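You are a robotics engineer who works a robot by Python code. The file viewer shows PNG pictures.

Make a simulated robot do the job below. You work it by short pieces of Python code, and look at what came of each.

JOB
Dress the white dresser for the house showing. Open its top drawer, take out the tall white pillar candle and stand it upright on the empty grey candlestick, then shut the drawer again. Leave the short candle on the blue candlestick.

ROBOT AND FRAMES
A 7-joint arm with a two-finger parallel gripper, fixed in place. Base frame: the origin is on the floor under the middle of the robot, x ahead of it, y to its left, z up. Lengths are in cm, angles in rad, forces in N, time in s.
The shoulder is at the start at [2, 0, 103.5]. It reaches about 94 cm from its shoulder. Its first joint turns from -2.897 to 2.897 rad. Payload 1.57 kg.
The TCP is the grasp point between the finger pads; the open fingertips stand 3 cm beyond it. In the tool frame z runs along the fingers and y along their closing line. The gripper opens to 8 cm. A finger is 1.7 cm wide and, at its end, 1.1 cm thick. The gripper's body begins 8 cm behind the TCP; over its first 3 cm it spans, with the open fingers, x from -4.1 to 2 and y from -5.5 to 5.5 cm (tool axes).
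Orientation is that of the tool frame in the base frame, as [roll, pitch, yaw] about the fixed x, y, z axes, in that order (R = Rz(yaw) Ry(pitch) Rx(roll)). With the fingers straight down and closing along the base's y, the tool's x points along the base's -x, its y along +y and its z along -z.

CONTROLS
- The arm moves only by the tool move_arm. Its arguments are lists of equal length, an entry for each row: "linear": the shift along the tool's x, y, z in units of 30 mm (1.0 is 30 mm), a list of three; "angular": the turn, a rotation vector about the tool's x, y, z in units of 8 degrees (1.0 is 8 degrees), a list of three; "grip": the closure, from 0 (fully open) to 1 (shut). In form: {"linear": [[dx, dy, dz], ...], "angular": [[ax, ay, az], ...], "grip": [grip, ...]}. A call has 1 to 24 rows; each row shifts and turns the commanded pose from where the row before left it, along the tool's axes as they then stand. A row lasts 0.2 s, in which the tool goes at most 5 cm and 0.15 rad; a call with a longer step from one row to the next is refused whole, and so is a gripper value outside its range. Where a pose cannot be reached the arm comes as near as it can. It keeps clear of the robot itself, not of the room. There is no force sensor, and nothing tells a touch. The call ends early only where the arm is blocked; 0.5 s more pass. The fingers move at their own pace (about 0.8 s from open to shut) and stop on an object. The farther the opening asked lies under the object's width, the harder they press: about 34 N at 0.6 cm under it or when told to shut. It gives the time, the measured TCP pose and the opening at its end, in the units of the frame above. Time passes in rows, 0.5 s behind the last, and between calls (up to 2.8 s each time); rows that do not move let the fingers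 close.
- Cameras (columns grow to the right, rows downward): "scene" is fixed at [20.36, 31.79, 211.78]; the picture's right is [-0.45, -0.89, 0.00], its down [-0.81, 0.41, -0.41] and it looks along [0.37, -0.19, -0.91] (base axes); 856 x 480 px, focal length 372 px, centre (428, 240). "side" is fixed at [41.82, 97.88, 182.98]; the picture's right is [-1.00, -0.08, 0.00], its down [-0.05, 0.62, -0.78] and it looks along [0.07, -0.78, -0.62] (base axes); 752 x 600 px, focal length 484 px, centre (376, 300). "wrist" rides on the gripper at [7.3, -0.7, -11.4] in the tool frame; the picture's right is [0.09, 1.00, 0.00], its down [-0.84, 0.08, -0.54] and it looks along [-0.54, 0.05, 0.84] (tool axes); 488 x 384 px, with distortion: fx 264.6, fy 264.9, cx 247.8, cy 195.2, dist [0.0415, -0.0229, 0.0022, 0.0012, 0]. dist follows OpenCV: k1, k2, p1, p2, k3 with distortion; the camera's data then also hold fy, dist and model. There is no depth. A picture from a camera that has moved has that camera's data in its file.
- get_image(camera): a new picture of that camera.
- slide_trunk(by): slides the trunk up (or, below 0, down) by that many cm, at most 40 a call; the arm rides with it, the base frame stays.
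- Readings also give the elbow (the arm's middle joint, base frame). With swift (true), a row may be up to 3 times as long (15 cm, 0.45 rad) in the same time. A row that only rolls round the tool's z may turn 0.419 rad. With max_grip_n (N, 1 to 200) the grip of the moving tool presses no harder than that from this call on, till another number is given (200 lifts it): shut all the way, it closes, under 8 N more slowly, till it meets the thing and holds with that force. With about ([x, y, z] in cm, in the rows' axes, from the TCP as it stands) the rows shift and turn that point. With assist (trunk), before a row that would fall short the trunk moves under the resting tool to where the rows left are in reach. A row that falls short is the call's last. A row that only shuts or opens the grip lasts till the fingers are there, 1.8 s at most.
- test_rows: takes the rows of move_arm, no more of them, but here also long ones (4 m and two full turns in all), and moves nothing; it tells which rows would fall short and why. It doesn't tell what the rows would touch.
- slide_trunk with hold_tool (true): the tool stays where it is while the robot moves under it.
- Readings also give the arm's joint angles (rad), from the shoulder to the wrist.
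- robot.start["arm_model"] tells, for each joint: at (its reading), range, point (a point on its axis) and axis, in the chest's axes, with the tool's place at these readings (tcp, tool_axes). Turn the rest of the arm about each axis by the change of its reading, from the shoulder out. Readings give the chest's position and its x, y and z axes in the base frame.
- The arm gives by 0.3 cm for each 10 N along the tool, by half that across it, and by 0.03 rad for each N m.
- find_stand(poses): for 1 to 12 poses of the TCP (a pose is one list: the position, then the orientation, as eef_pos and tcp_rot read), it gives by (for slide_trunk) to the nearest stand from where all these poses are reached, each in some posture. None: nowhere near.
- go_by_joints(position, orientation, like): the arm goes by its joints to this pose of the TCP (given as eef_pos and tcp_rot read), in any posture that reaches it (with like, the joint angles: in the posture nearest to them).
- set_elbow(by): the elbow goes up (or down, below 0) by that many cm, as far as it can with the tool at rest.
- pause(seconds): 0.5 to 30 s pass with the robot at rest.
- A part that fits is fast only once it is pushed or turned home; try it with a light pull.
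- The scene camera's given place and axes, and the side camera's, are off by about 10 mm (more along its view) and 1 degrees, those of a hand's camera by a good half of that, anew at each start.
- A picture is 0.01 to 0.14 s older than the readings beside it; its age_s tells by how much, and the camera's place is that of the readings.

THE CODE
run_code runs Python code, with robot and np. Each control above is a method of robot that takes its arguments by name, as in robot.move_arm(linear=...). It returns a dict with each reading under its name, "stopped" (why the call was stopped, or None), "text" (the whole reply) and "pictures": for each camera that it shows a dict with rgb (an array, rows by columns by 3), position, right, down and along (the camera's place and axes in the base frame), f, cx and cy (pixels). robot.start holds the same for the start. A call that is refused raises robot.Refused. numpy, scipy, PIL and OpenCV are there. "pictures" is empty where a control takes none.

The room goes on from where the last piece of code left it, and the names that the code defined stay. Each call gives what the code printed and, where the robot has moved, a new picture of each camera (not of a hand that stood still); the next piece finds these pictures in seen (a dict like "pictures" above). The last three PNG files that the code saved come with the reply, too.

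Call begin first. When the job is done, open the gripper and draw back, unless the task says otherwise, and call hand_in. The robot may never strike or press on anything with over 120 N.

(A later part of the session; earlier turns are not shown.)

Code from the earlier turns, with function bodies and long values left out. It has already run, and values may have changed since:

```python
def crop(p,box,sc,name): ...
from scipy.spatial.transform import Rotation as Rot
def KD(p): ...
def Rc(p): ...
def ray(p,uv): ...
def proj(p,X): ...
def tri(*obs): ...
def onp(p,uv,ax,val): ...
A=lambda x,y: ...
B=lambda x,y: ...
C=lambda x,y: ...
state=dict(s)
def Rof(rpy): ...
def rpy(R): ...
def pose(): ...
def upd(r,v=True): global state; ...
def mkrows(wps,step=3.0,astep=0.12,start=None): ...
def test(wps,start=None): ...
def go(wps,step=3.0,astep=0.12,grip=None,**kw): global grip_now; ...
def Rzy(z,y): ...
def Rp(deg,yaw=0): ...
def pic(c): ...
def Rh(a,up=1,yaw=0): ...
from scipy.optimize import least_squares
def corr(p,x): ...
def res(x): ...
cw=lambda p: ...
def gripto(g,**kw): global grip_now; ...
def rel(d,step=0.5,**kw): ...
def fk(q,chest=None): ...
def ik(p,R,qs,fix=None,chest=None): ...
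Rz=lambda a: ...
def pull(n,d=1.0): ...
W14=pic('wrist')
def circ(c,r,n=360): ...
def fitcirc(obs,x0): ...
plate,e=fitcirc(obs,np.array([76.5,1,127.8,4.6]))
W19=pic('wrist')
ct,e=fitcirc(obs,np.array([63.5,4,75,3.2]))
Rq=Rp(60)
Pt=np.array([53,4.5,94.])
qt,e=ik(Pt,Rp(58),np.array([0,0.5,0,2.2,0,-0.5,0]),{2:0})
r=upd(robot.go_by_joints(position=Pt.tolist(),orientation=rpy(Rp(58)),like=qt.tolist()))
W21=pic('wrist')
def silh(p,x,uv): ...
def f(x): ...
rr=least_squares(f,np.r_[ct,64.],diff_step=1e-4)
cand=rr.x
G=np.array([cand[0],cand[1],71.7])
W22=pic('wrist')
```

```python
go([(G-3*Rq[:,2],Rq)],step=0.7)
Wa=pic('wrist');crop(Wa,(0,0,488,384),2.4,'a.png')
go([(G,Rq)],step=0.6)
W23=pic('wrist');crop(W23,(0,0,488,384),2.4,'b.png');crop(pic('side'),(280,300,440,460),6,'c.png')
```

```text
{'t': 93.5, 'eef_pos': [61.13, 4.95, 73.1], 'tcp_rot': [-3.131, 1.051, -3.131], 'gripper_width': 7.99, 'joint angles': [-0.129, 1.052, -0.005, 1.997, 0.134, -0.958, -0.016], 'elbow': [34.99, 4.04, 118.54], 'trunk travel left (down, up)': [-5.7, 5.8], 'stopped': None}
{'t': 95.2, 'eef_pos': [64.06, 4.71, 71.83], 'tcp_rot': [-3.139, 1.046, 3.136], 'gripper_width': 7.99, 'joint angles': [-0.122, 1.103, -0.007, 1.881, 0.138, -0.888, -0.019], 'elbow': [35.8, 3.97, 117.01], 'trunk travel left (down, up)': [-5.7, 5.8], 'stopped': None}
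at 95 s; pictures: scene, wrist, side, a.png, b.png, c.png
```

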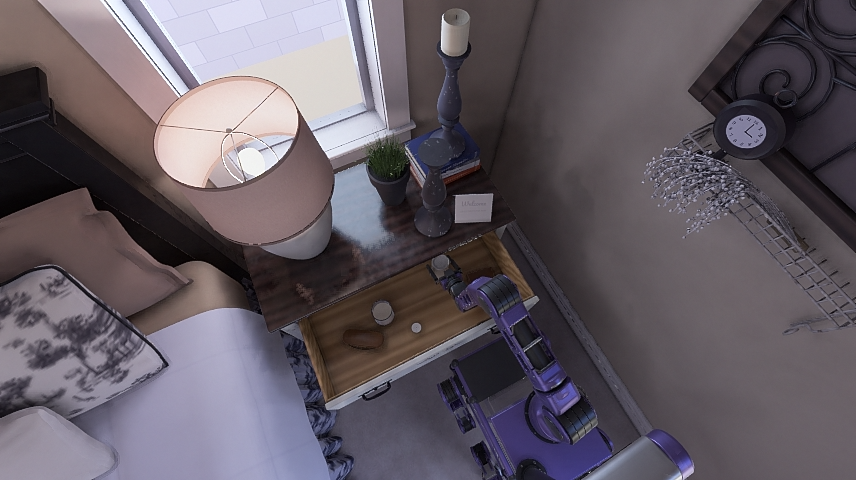

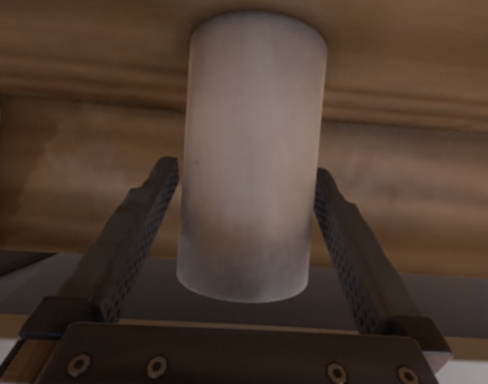

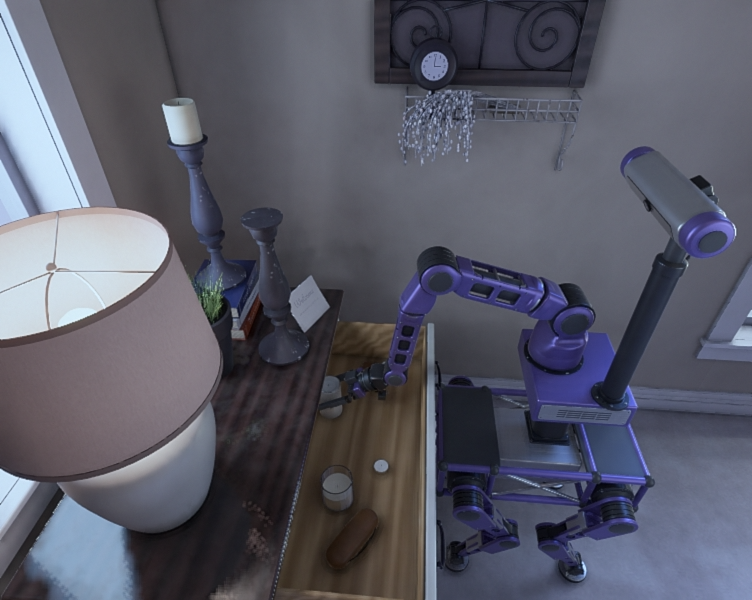

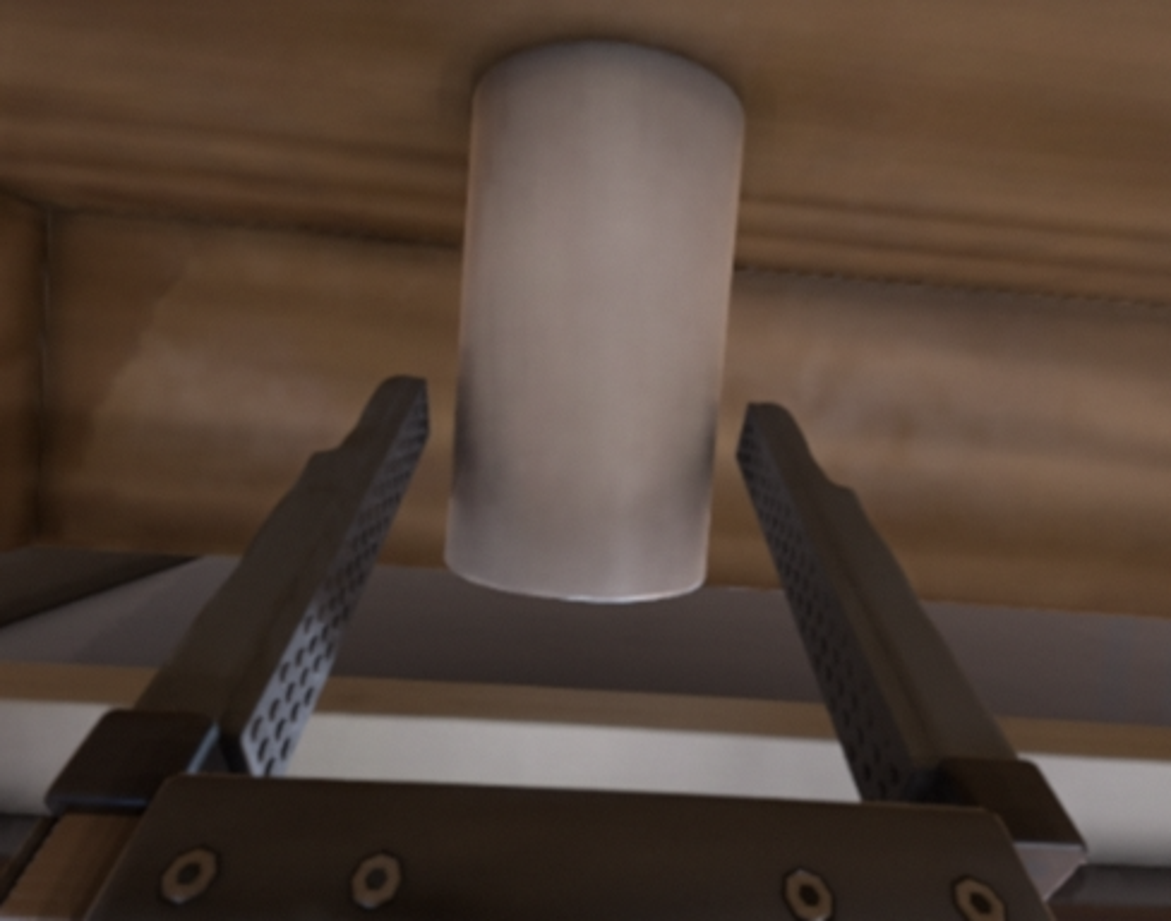

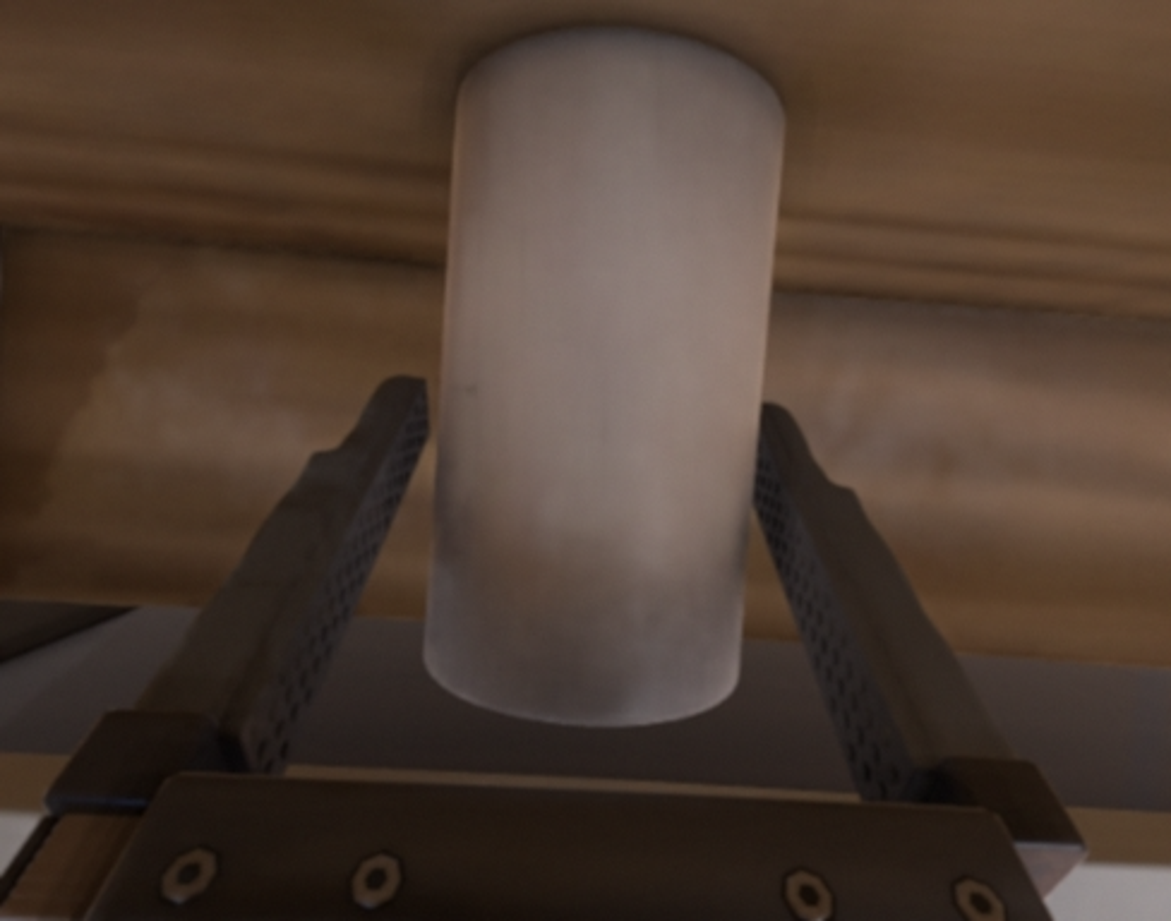

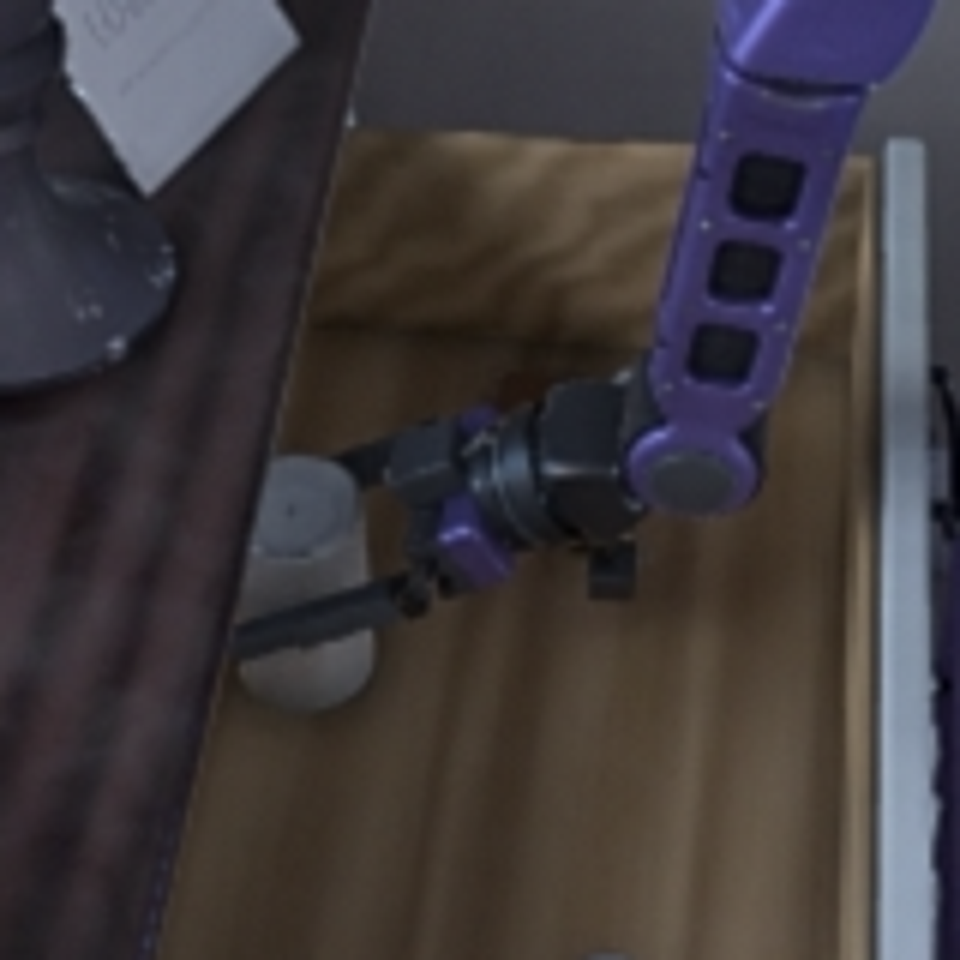

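```python
rel([0,0.15,0])
gripto(1.0,max_grip_n=25)
upd(robot.pause(seconds=0.5))
pG,RG=pose();W24=pic('wrist');crop(W24,(0,0,488,384),2.4,'a.png')
rel([0,0,1.5],step=0.5)
W25=pic('wrist');crop(W25,(0,0,488,384),2.4,'b.png')
```

```text
{'t': 95.8, 'eef_pos': [63.91, 5.0, 71.8], 'tcp_rot': [-3.139, 1.046, 3.136], 'gripper_width': 7.99, 'joint angles': [-0.124, 1.105, -0.007, 1.881, 0.141, -0.887, -0.021], 'elbow': [35.57, 4.3, 117.12], 'trunk travel left (down, up)': [-5.7, 5.8], 'stopped': None}
{'t': 97.2, 'eef_pos': [63.9, 5.02, 71.8], 'tcp_rot': [3.132, 1.045, 3.126], 'gripper_width': 6.49, 'joint angles': [-0.12, 1.105, -0.003, 1.881, 0.136, -0.892, -0.014], 'elbow': [35.51, 4.04, 117.11], 'trunk travel left (down, up)': [-5.7, 5.8], 'stopped': None}
{'t': 97.7, 'eef_pos': [63.9, 5.02, 71.8], 'tcp_rot': [3.132, 1.045, 3.126], 'gripper_width': 6.49, 'joint angles': [-0.12, 1.105, -0.003, 1.881, 0.136, -0.892, -0.014], 'elbow': [35.51, 4.04, 117.11], 'trunk travel left (down, up)': [-5.7, 5.8], 'stopped': None}
{'t': 98.6, 'eef_pos': [63.91, 4.91, 73.25], 'tcp_rot': [3.133, 1.044, 3.126], 'gripper_width': 6.49, 'joint angles': [-0.122, 1.065, -0.005, 1.906, 0.136, -0.874, -0.017], 'elbow': [35.39, 4.02, 118.25], 'trunk travel left (down, up)': [-5.7, 5.8], 'stopped': None}
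at 99 s; pictures: scene, wrist, side, a.png, b.png
```

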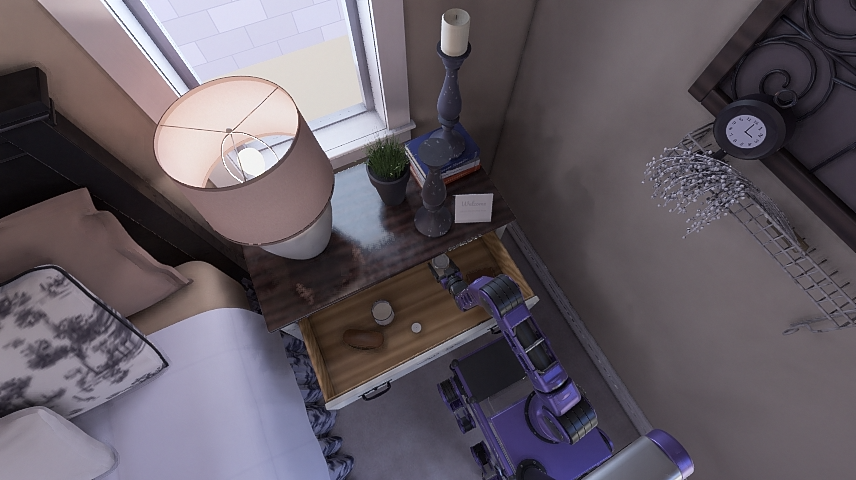

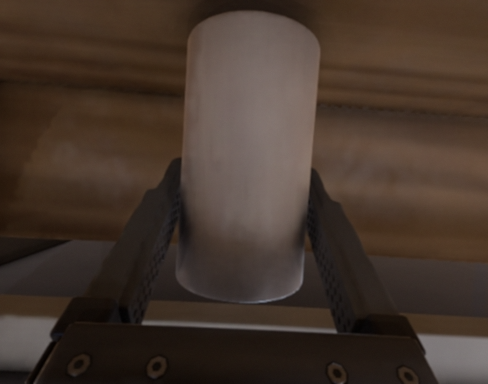

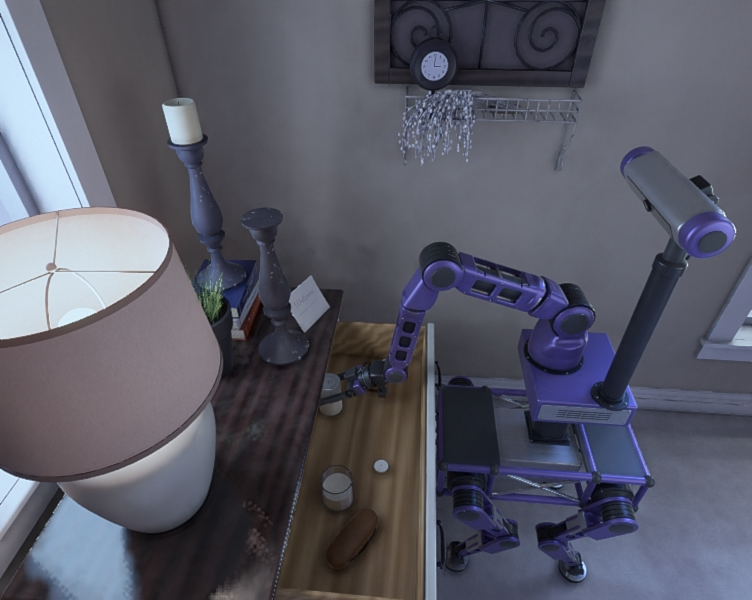

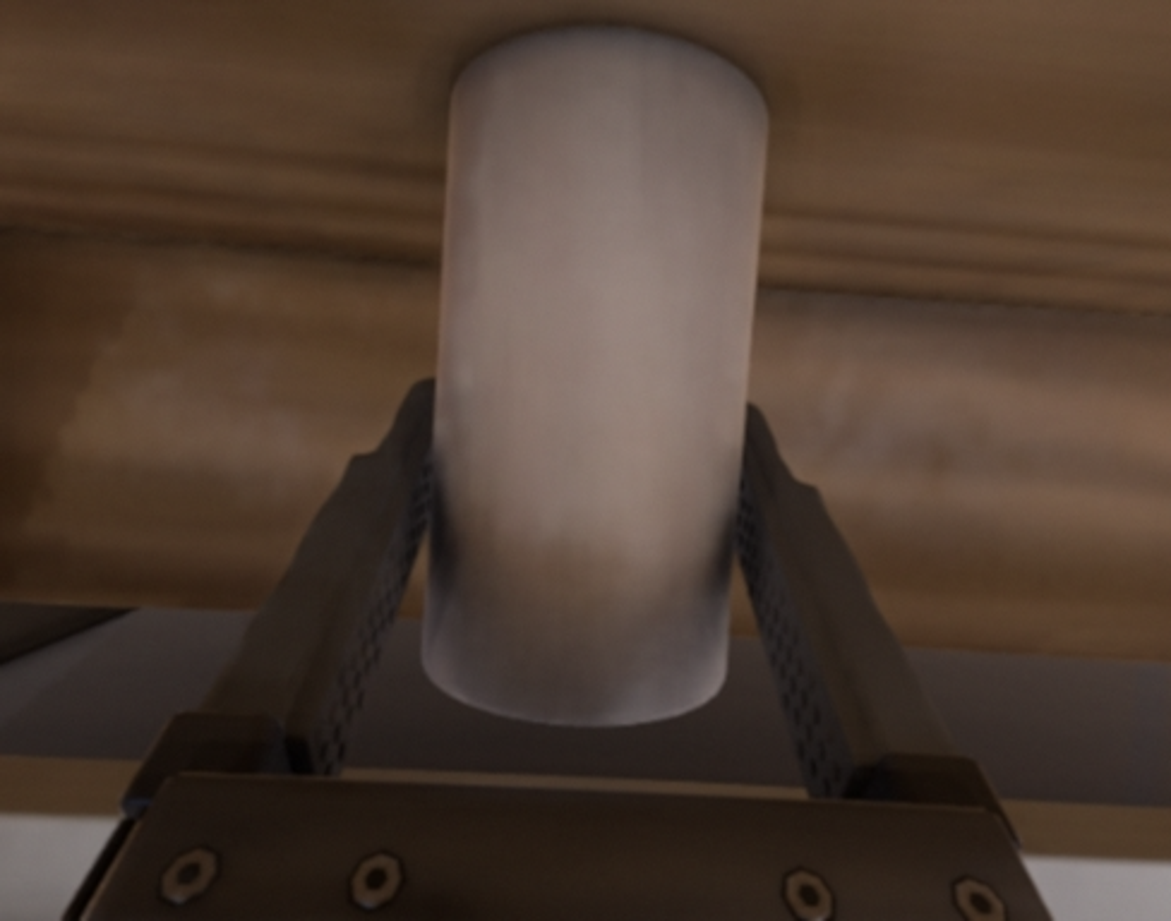

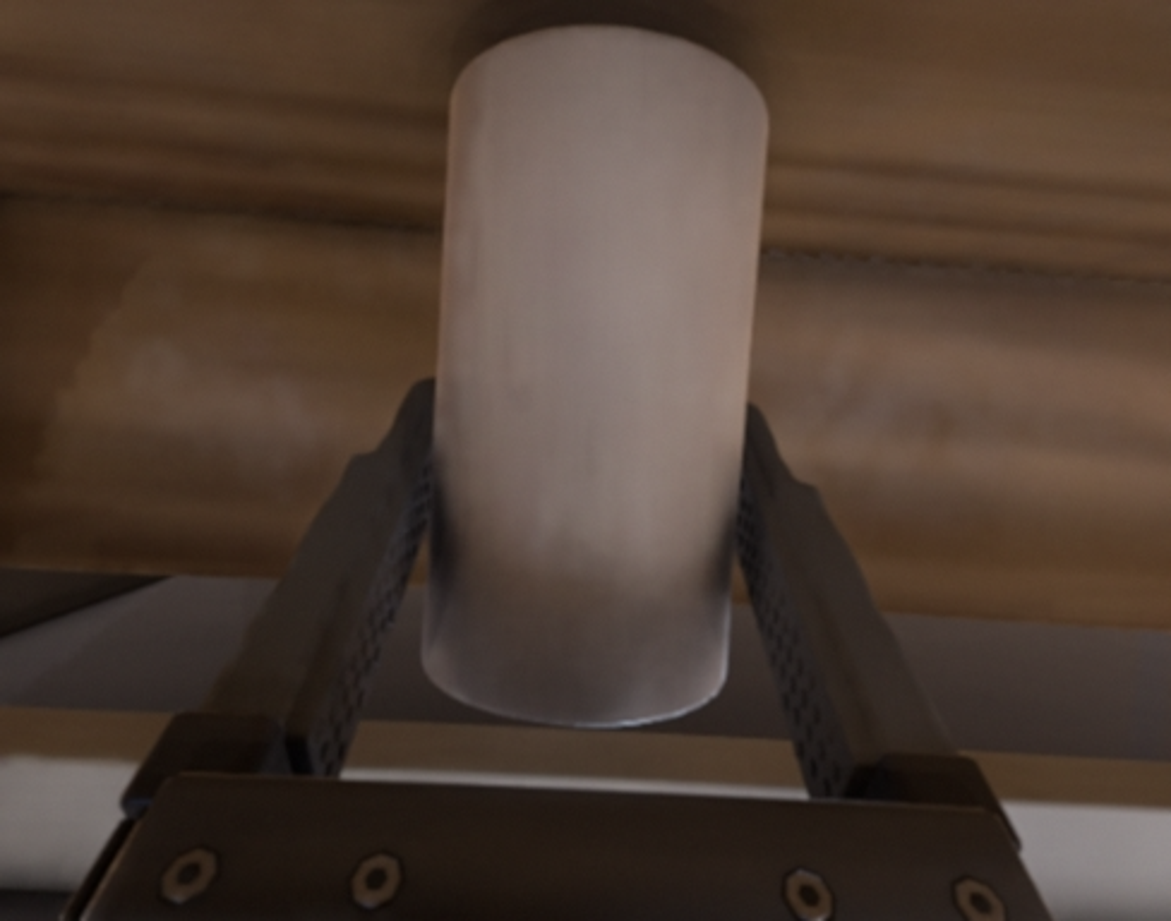

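```python
go([([60.5,4.9,74.5],Rq),([57,4.9,78],Rq)],step=0.8)
crop(pic('side'),(280,300,440,460),6,'a.png')
r=go([([57,4,90],Rq),([58,3,103],Rq)],step=1.5);print(r['text'])
qn=np.array(state['joint angles'])
Pt=np.array([61,2,132.]);qt,e=ik(Pt,Rq,np.array([0,0.1,0,1.5,0,0.4,0]),{2:0});print(qt,e)
for t in np.linspace(0,1,9):
    a,b,c=fk(qn+(qt-qn)*t);print(a,c[3],np.degrees(Rot.from_matrix(b@Rq.T).as_rotvec()))
```

```text
{'t': 101.5, 'eef_pos': [56.96, 4.95, 78.09], 'tcp_rot': [3.14, 1.053, -3.14], 'gripper_width': 6.49, 'joint angles': [-0.134, 0.892, 0.002, 2.197, 0.14, -1.004, -0.009], 'elbow': [32.12, 4.22, 124.17], 'trunk travel left (down, up)': [-5.7, 5.8], 'stopped': None}
{'t': 105.3, 'eef_pos': [58.08, 2.98, 102.85], 'tcp_rot': [-3.139, 1.043, -3.136], 'gripper_width': 6.49, 'joint angles': [-0.136, 0.216, -0.059, 2.218, 0.182, -0.34, -0.124], 'elbow': [13.36, 1.5, 138.47], 'trunk travel left (down, up)': [-5.7, 5.8], 'stopped': None}
t: 105.3
eef_pos: [58.08, 2.98, 102.85]
tcp_rot: [-3.139, 1.043, -3.136]
gripper_width: 6.49
joint angles: [-0.136, 0.216, -0.059, 2.218, 0.182, -0.34, -0.124]
elbow: [13.36, 1.5, 138.47]
joints allow a turn about the tool's z of: [5.411, -5.411]
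trunk travel left (down, up): [-5.7, 5.8]
chest position: [-0.01, 0.11, 104.12]
chest axes: [[1.0, 0.0, -0.0003], [0.0, 1.0, 0.0], [0.0003, 0.0, 1.0]]
[-0.05  0.03  0.    1.56 -0.08  0.52  0.1 ] 2.0024333491317205e-07
[ 58.04   3.13 102.98] [ 13.14   1.42 138.51] [-0.09  0.14  0.11]
[ 59.67   3.65 106.1 ] [ 12.34   1.22 138.77] [0.86 0.09 1.16]
[ 60.97   3.97 109.44] [ 11.53   1.04 139.01] [1.44 0.07 1.98]
[ 61.91   4.11 112.96] [ 10.71   0.88 139.23] [1.7  0.08 2.54]
[ 62.5    4.04 116.62] [  9.88   0.73 139.42] [1.68 0.09 2.78]
[ 62.71   3.79 120.39] [  9.05   0.6  139.6 ] [1.44 0.1  2.67]
[ 62.53   3.35 124.23] [  8.21   0.49 139.76] [1.03 0.1  2.18]
[ 61.97   2.75 128.12] [  7.37   0.4  139.9 ] [0.53 0.07 1.29]
[ 61.   2. 132.] [  6.52   0.33 140.01] [ 0. -0.  0.]
at 105 s; pictures: scene, wrist, side, a.png
```

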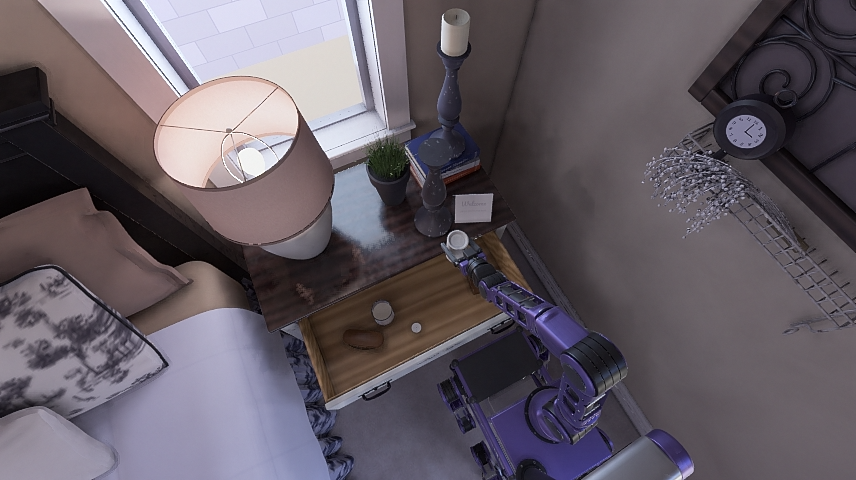

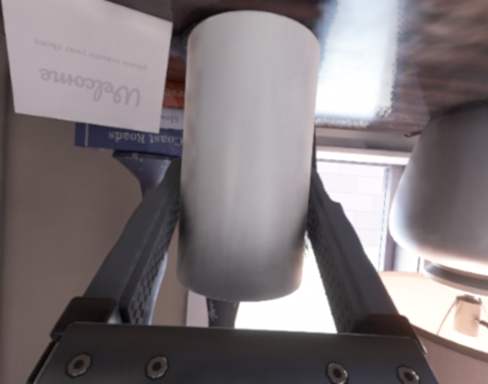

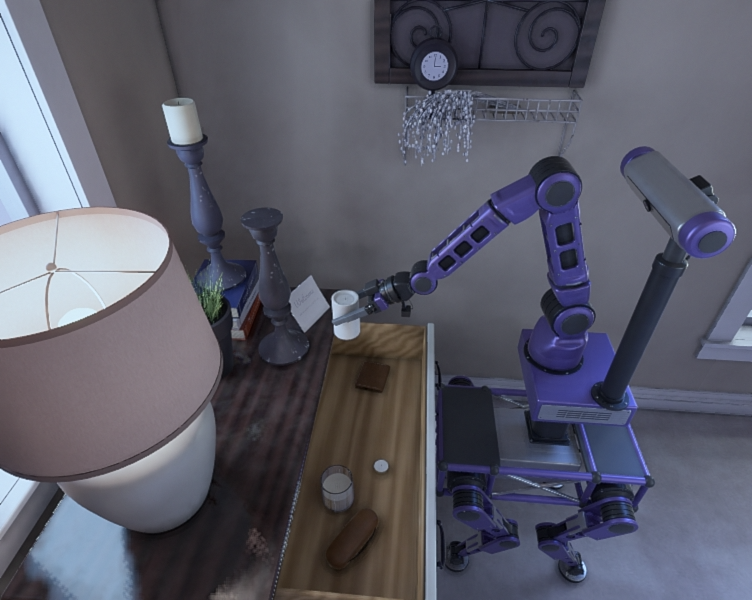

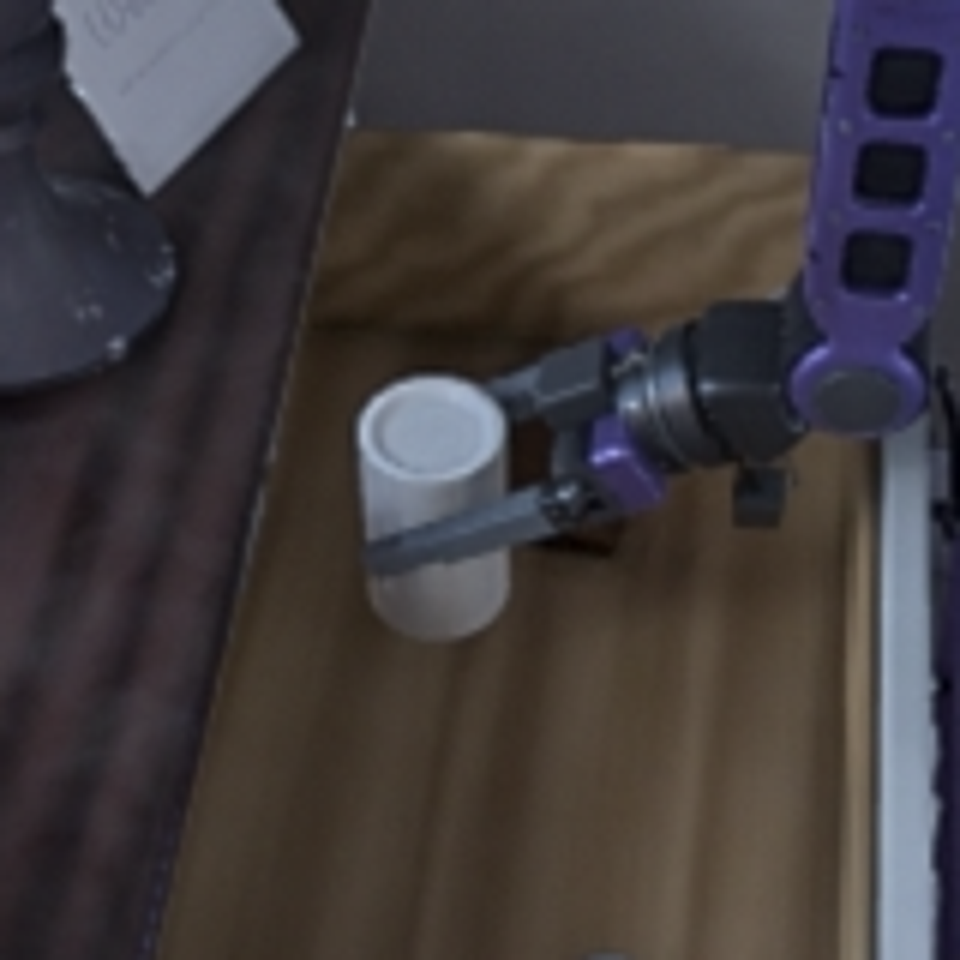

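```python
Pt=np.array([58.5,2,133.]);qt,e=ik(Pt,Rq,np.array([0,0.1,0,1.5,0,0.4,0]),{2:0});print(qt,e)
print(max(fk(qn+(qt-qn)*t)[0][0] for t in np.linspace(0,1,9)))
r=upd(robot.go_by_joints(position=Pt.tolist(),orientation=rpy(Rq),like=qt.tolist()));print(r['text'])
test([([62,1.9,138.5],Rq),([76.3,1.9,138.5],Rq),([76.3,1.9,135.5],Rq)])
```

```text
[-0.05 -0.04  0.    1.6  -0.09  0.54  0.1 ] 2.1143391296888452e-07
61.42867835422044
Traceback (most recent call last):
  File "code45", line 3, in <module>
    r=upd(robot.go_by_joints(position=Pt.tolist(),orientation=rpy(Rq),like=qt.tolist()));print(r['text'])
          ~~~~~~~~~~~~~~~~~~^^^^^^^^^^^^^^^^^^^^^^^^^^^^^^^^^^^^^^^^^^^^^^^^^^^^^^^^^^^
Refused: it found no way there; nothing moved
at 105 s; pictures: scene, wrist, side
```

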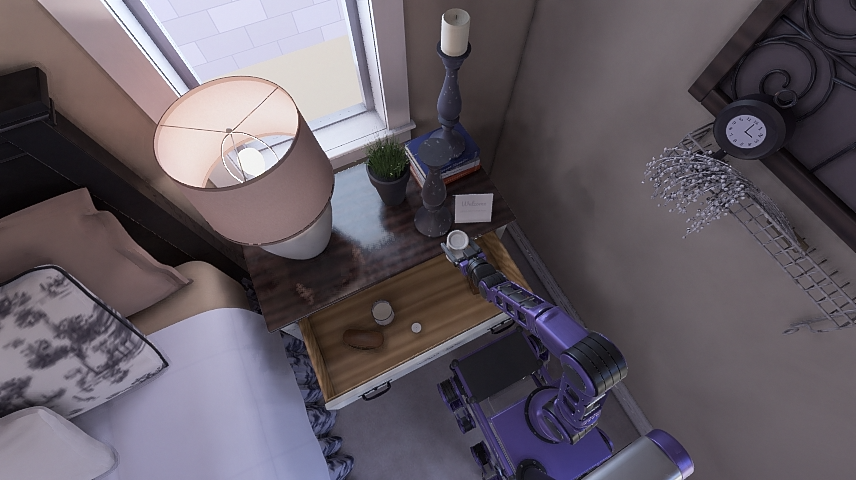

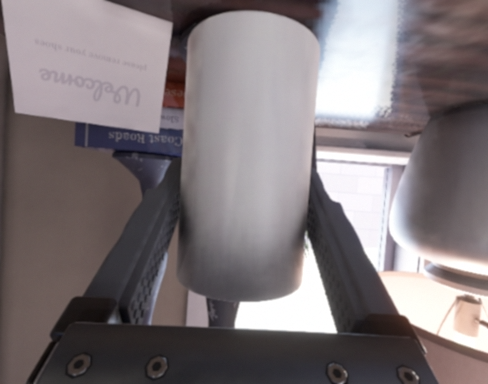

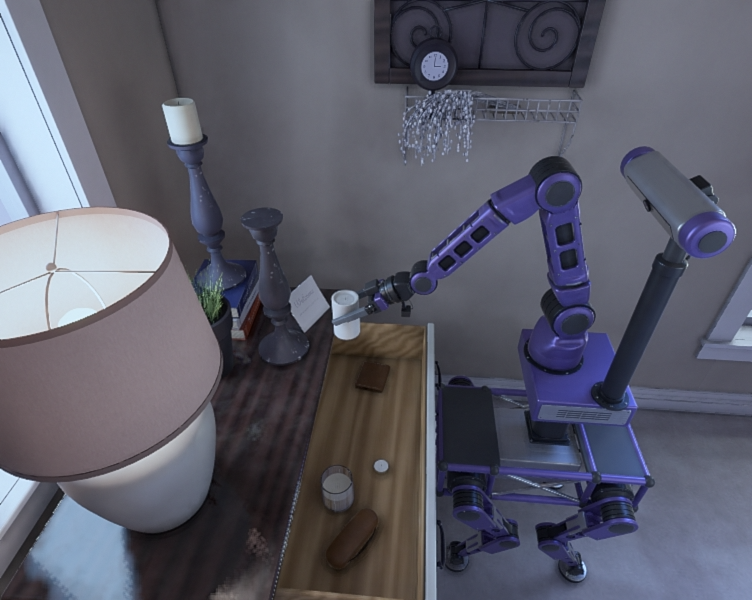

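```python
for x in (60,62,64):
  for y in (2,0):
    print(x,y,end=' ');test([([x,y,112],Rq),([x,y,120],Rq),([x,y,128],Rq),([x+1,y,138.5],Rq),([76.3,1.9,138.5],Rq),([76.3,1.9,135.5],Rq)])
```

```text
60 2 every row is in reach
60 0 every row is in reach
62 2 every row is in reach
62 0 every row is in reach
64 2 every row is in reach
64 0 every row is in reach
at 105 s; pictures: scene, wrist, side
```

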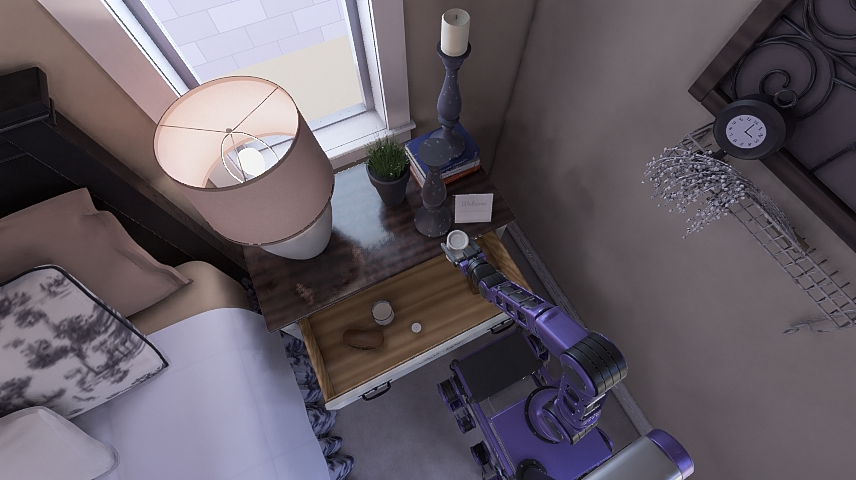

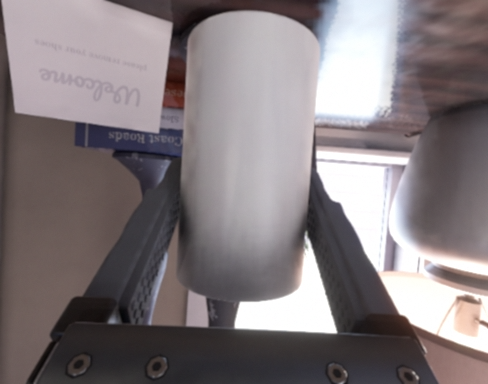

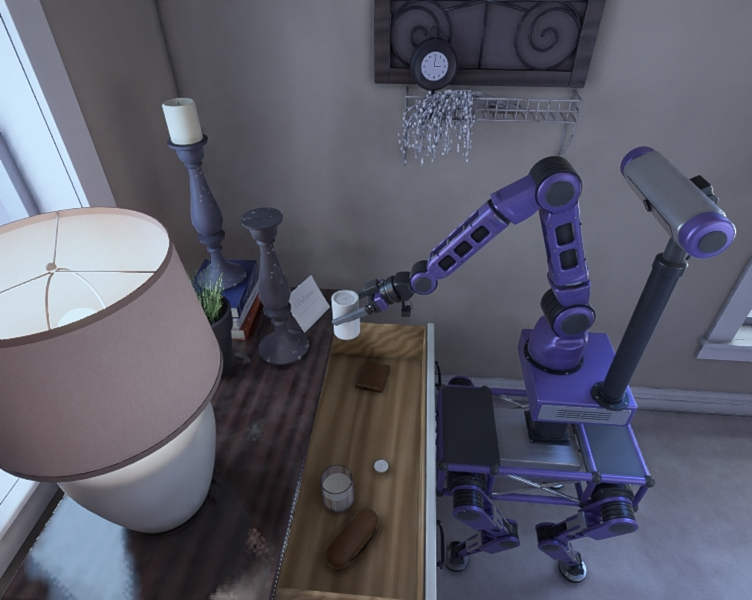

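```python
r=go([([61,0,105],Rq),([62,0,112],Rq)],step=1.2)
r=go([([62,0,124],Rq)],step=1.2)
r=go([([63,0,138.3],Rq)],step=1.5);print(r['text'])
test([([76.3,1.9,138.3],Rq),([76.3,1.9,135.5],Rq)])
```

```text
{'t': 107.9, 'eef_pos': [61.98, -0.01, 111.82], 'tcp_rot': [-3.139, 1.043, -3.136], 'gripper_width': 6.49, 'joint angles': [0.002, 0.154, 0.002, 1.988, 0.005, -0.045, -0.007], 'elbow': [11.11, 0.03, 139.2], 'trunk travel left (down, up)': [-5.7, 5.8], 'stopped': None}
{'t': 110.6, 'eef_pos': [61.92, -0.23, 124.27], 'tcp_rot': [3.14, 1.048, 3.134], 'gripper_width': 6.49, 'joint angles': [-0.037, 0.054, -0.038, 1.744, -0.005, 0.293, 0.01], 'elbow': [7.77, 0.14, 139.9], 'trunk travel left (down, up)': [-5.7, 5.8], 'stopped': None}
{'t': 113.0, 'eef_pos': [62.81, 0.17, 138.21], 'tcp_rot': [-3.136, 1.055, -3.132], 'gripper_width': 6.49, 'joint angles': [-0.033, 0.108, -0.033, 1.281, 0.007, 0.698, -0.007], 'elbow': [9.06, 0.18, 139.51], 'trunk travel left (down, up)': [-5.7, 5.8], 'stopped': None}
t: 113.0
eef_pos: [62.81, 0.17, 138.21]
tcp_rot: [-3.136, 1.055, -3.132]
gripper_width: 6.49
joint angles: [-0.033, 0.108, -0.033, 1.281, 0.007, 0.698, -0.007]
elbow: [9.06, 0.18, 139.51]
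joints allow a turn about the tool's z of: [2.967, -2.967]
trunk travel left (down, up): [-5.7, 5.8]
chest position: [-0.0, 0.1, 104.12]
chest axes: [[1.0, 0.0, -0.0004], [0.0, 1.0, 0.0001], [0.0004, -0.0001, 1.0]]
every row is in reach
at 113 s; pictures: scene, wrist, side
```

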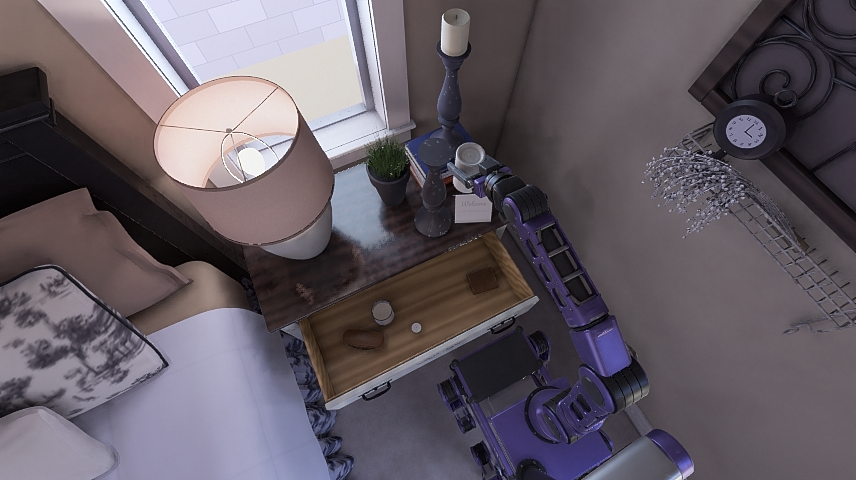

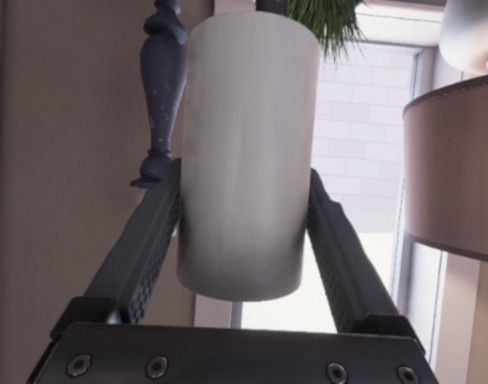

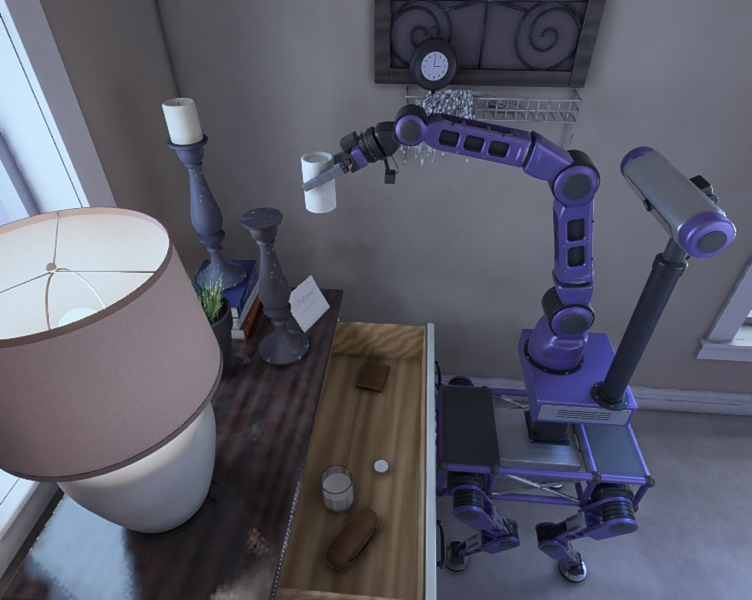

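```python
S1,D1=seen['scene'],seen['side'];p1,R1=pose()
crop(S1,(405,120,505,210),11,'a.png');crop(D1,(230,135,350,245),9,'b.png')
```

```text
at 113 s; pictures: a.png, b.png
```

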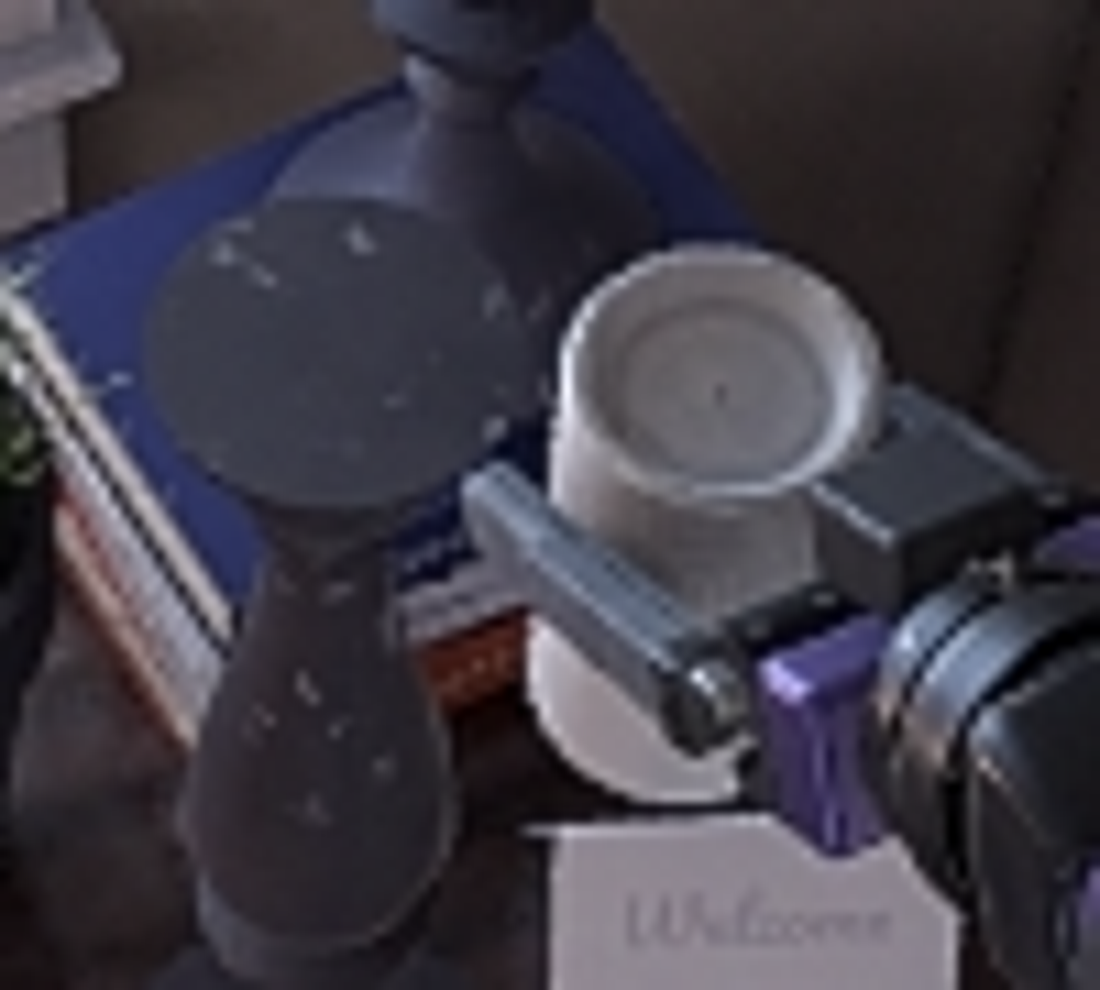

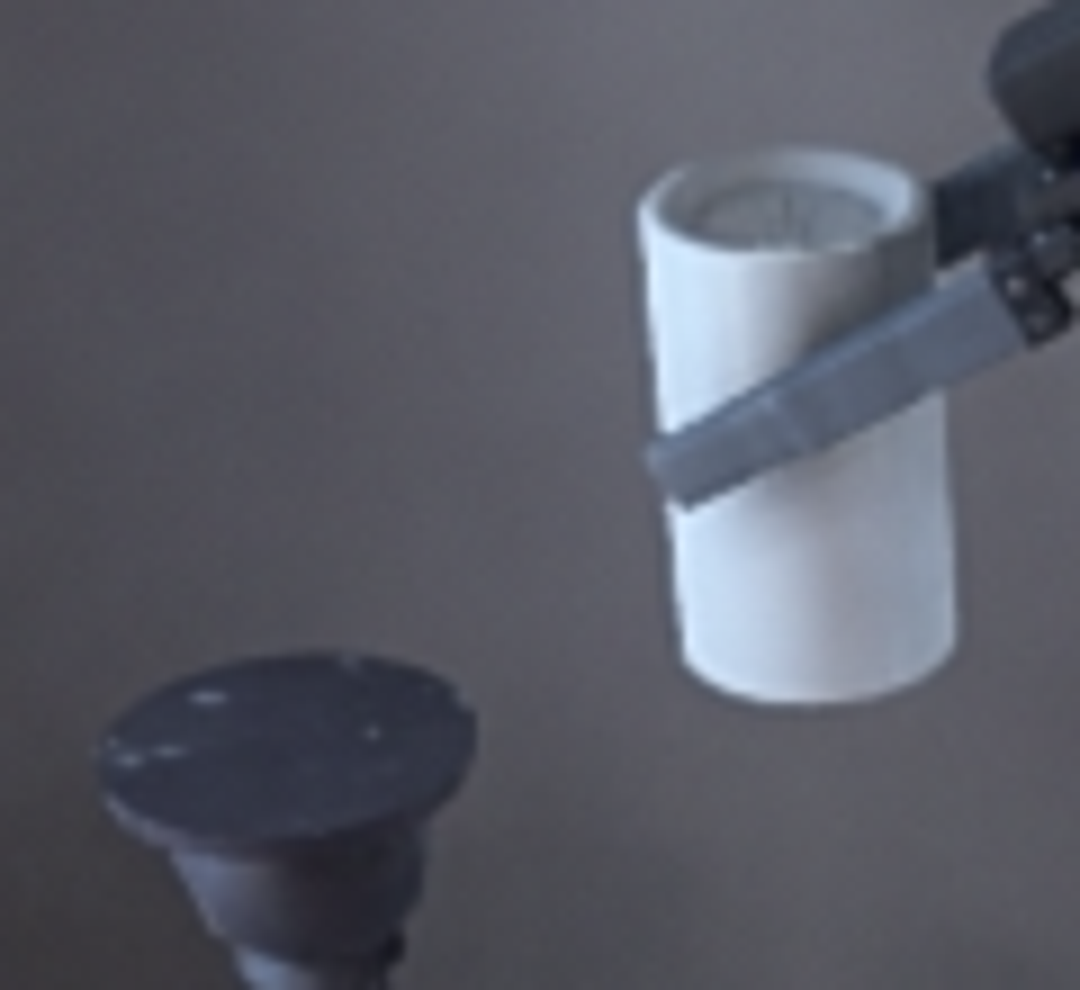

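```python
a=lambda x,y:(405+x/11-.5,120+y/11-.5); b=lambda x,y:(230+x/9-.5,135+y/9-.5)
top,e1=tri((S1,a(720,368)),(D1,b(785,200)));pl,e2=tri((S1,a(342,352)),(D1,b(288,745)))
print('top',top,e1,'plate',pl,e2,'tcp',p1)
def rad(p,c,uvs):
    return [np.linalg.norm(onp(p,uv,2,c[2])[:2]-c[:2]) for uv in uvs]
print(np.array(rad(S1,top,[a(560,368),a(881,368)])),np.array(rad(S1,pl,[a(145,345),a(540,355)])))
def fb(x):
    P=proj(D1,circ([top[0]+x[0],top[1],x[1]],3.3,1500))
    o=[np.min(np.linalg.norm(P-np.array(b(*uv)),axis=1)) for uv in [(686,662),(740,696),(810,705),(890,690),(950,652)]]
    return o
r_=least_squares(fb,[0,top[2]-11.5],diff_step=1e-4);print(r_.x,r_.fun,'height',top[2]-r_.x[1])
off=pl-np.array([top[0],top[1],r_.x[1]]);print('offset',off,'-> tcp',p1+off)
print('wrist-based tcp',plate[:3]+(pG-np.array([cand[0],cand[1],cand[4]])))
```

```text
top [ 63.09  -0.84 142.45] [array([0.4, 1.2]), array([-1.1, -0.8])] plate [ 76.91   0.52 127.93] [array([0.3, 0.8]), array([-0.9, -0.6])] tcp [ 62.81   0.17 138.21]
[3.42 3.29] [5.07 4.91]
[ -0.18 130.6 ] [0.43 0.07 0.07 0.22 0.53] height 11.85052177295077
offset [13.83  1.36 -2.67] -> tcp [ 76.64   1.53 135.54]
wrist-based tcp [ 76.33   2.12 136.02]
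at 113 s; pictures: none, as the robot has not moved
```

```python
go([([70,1.7,138.2],Rq),([76.5,1.7,137.6],Rq)],step=0.9)
def look():
    global S2,D2,Ww
    S2,D2,Ww=pic('scene'),pic('side'),pic('wrist')
    crop(S2,(395,95,485,185),11,'a.png');crop(D2,(210,140,320,250),9,'b.png');crop(Ww,(130,0,370,120),5,'c.png')
look()
```

```text
{'t': 116.9, 'eef_pos': [76.72, 1.66, 137.58], 'tcp_rot': [-3.141, 1.046, 3.141], 'gripper_width': 6.49, 'joint angles': [-0.054, 0.688, -0.089, 0.412, 0.049, 0.995, 0.016], 'elbow': [27.42, 1.14, 130.19], 'trunk travel left (down, up)': [-5.7, 5.8], 'stopped': None}
at 117 s; pictures: scene, wrist, side, a.png, b.png, c.png
```

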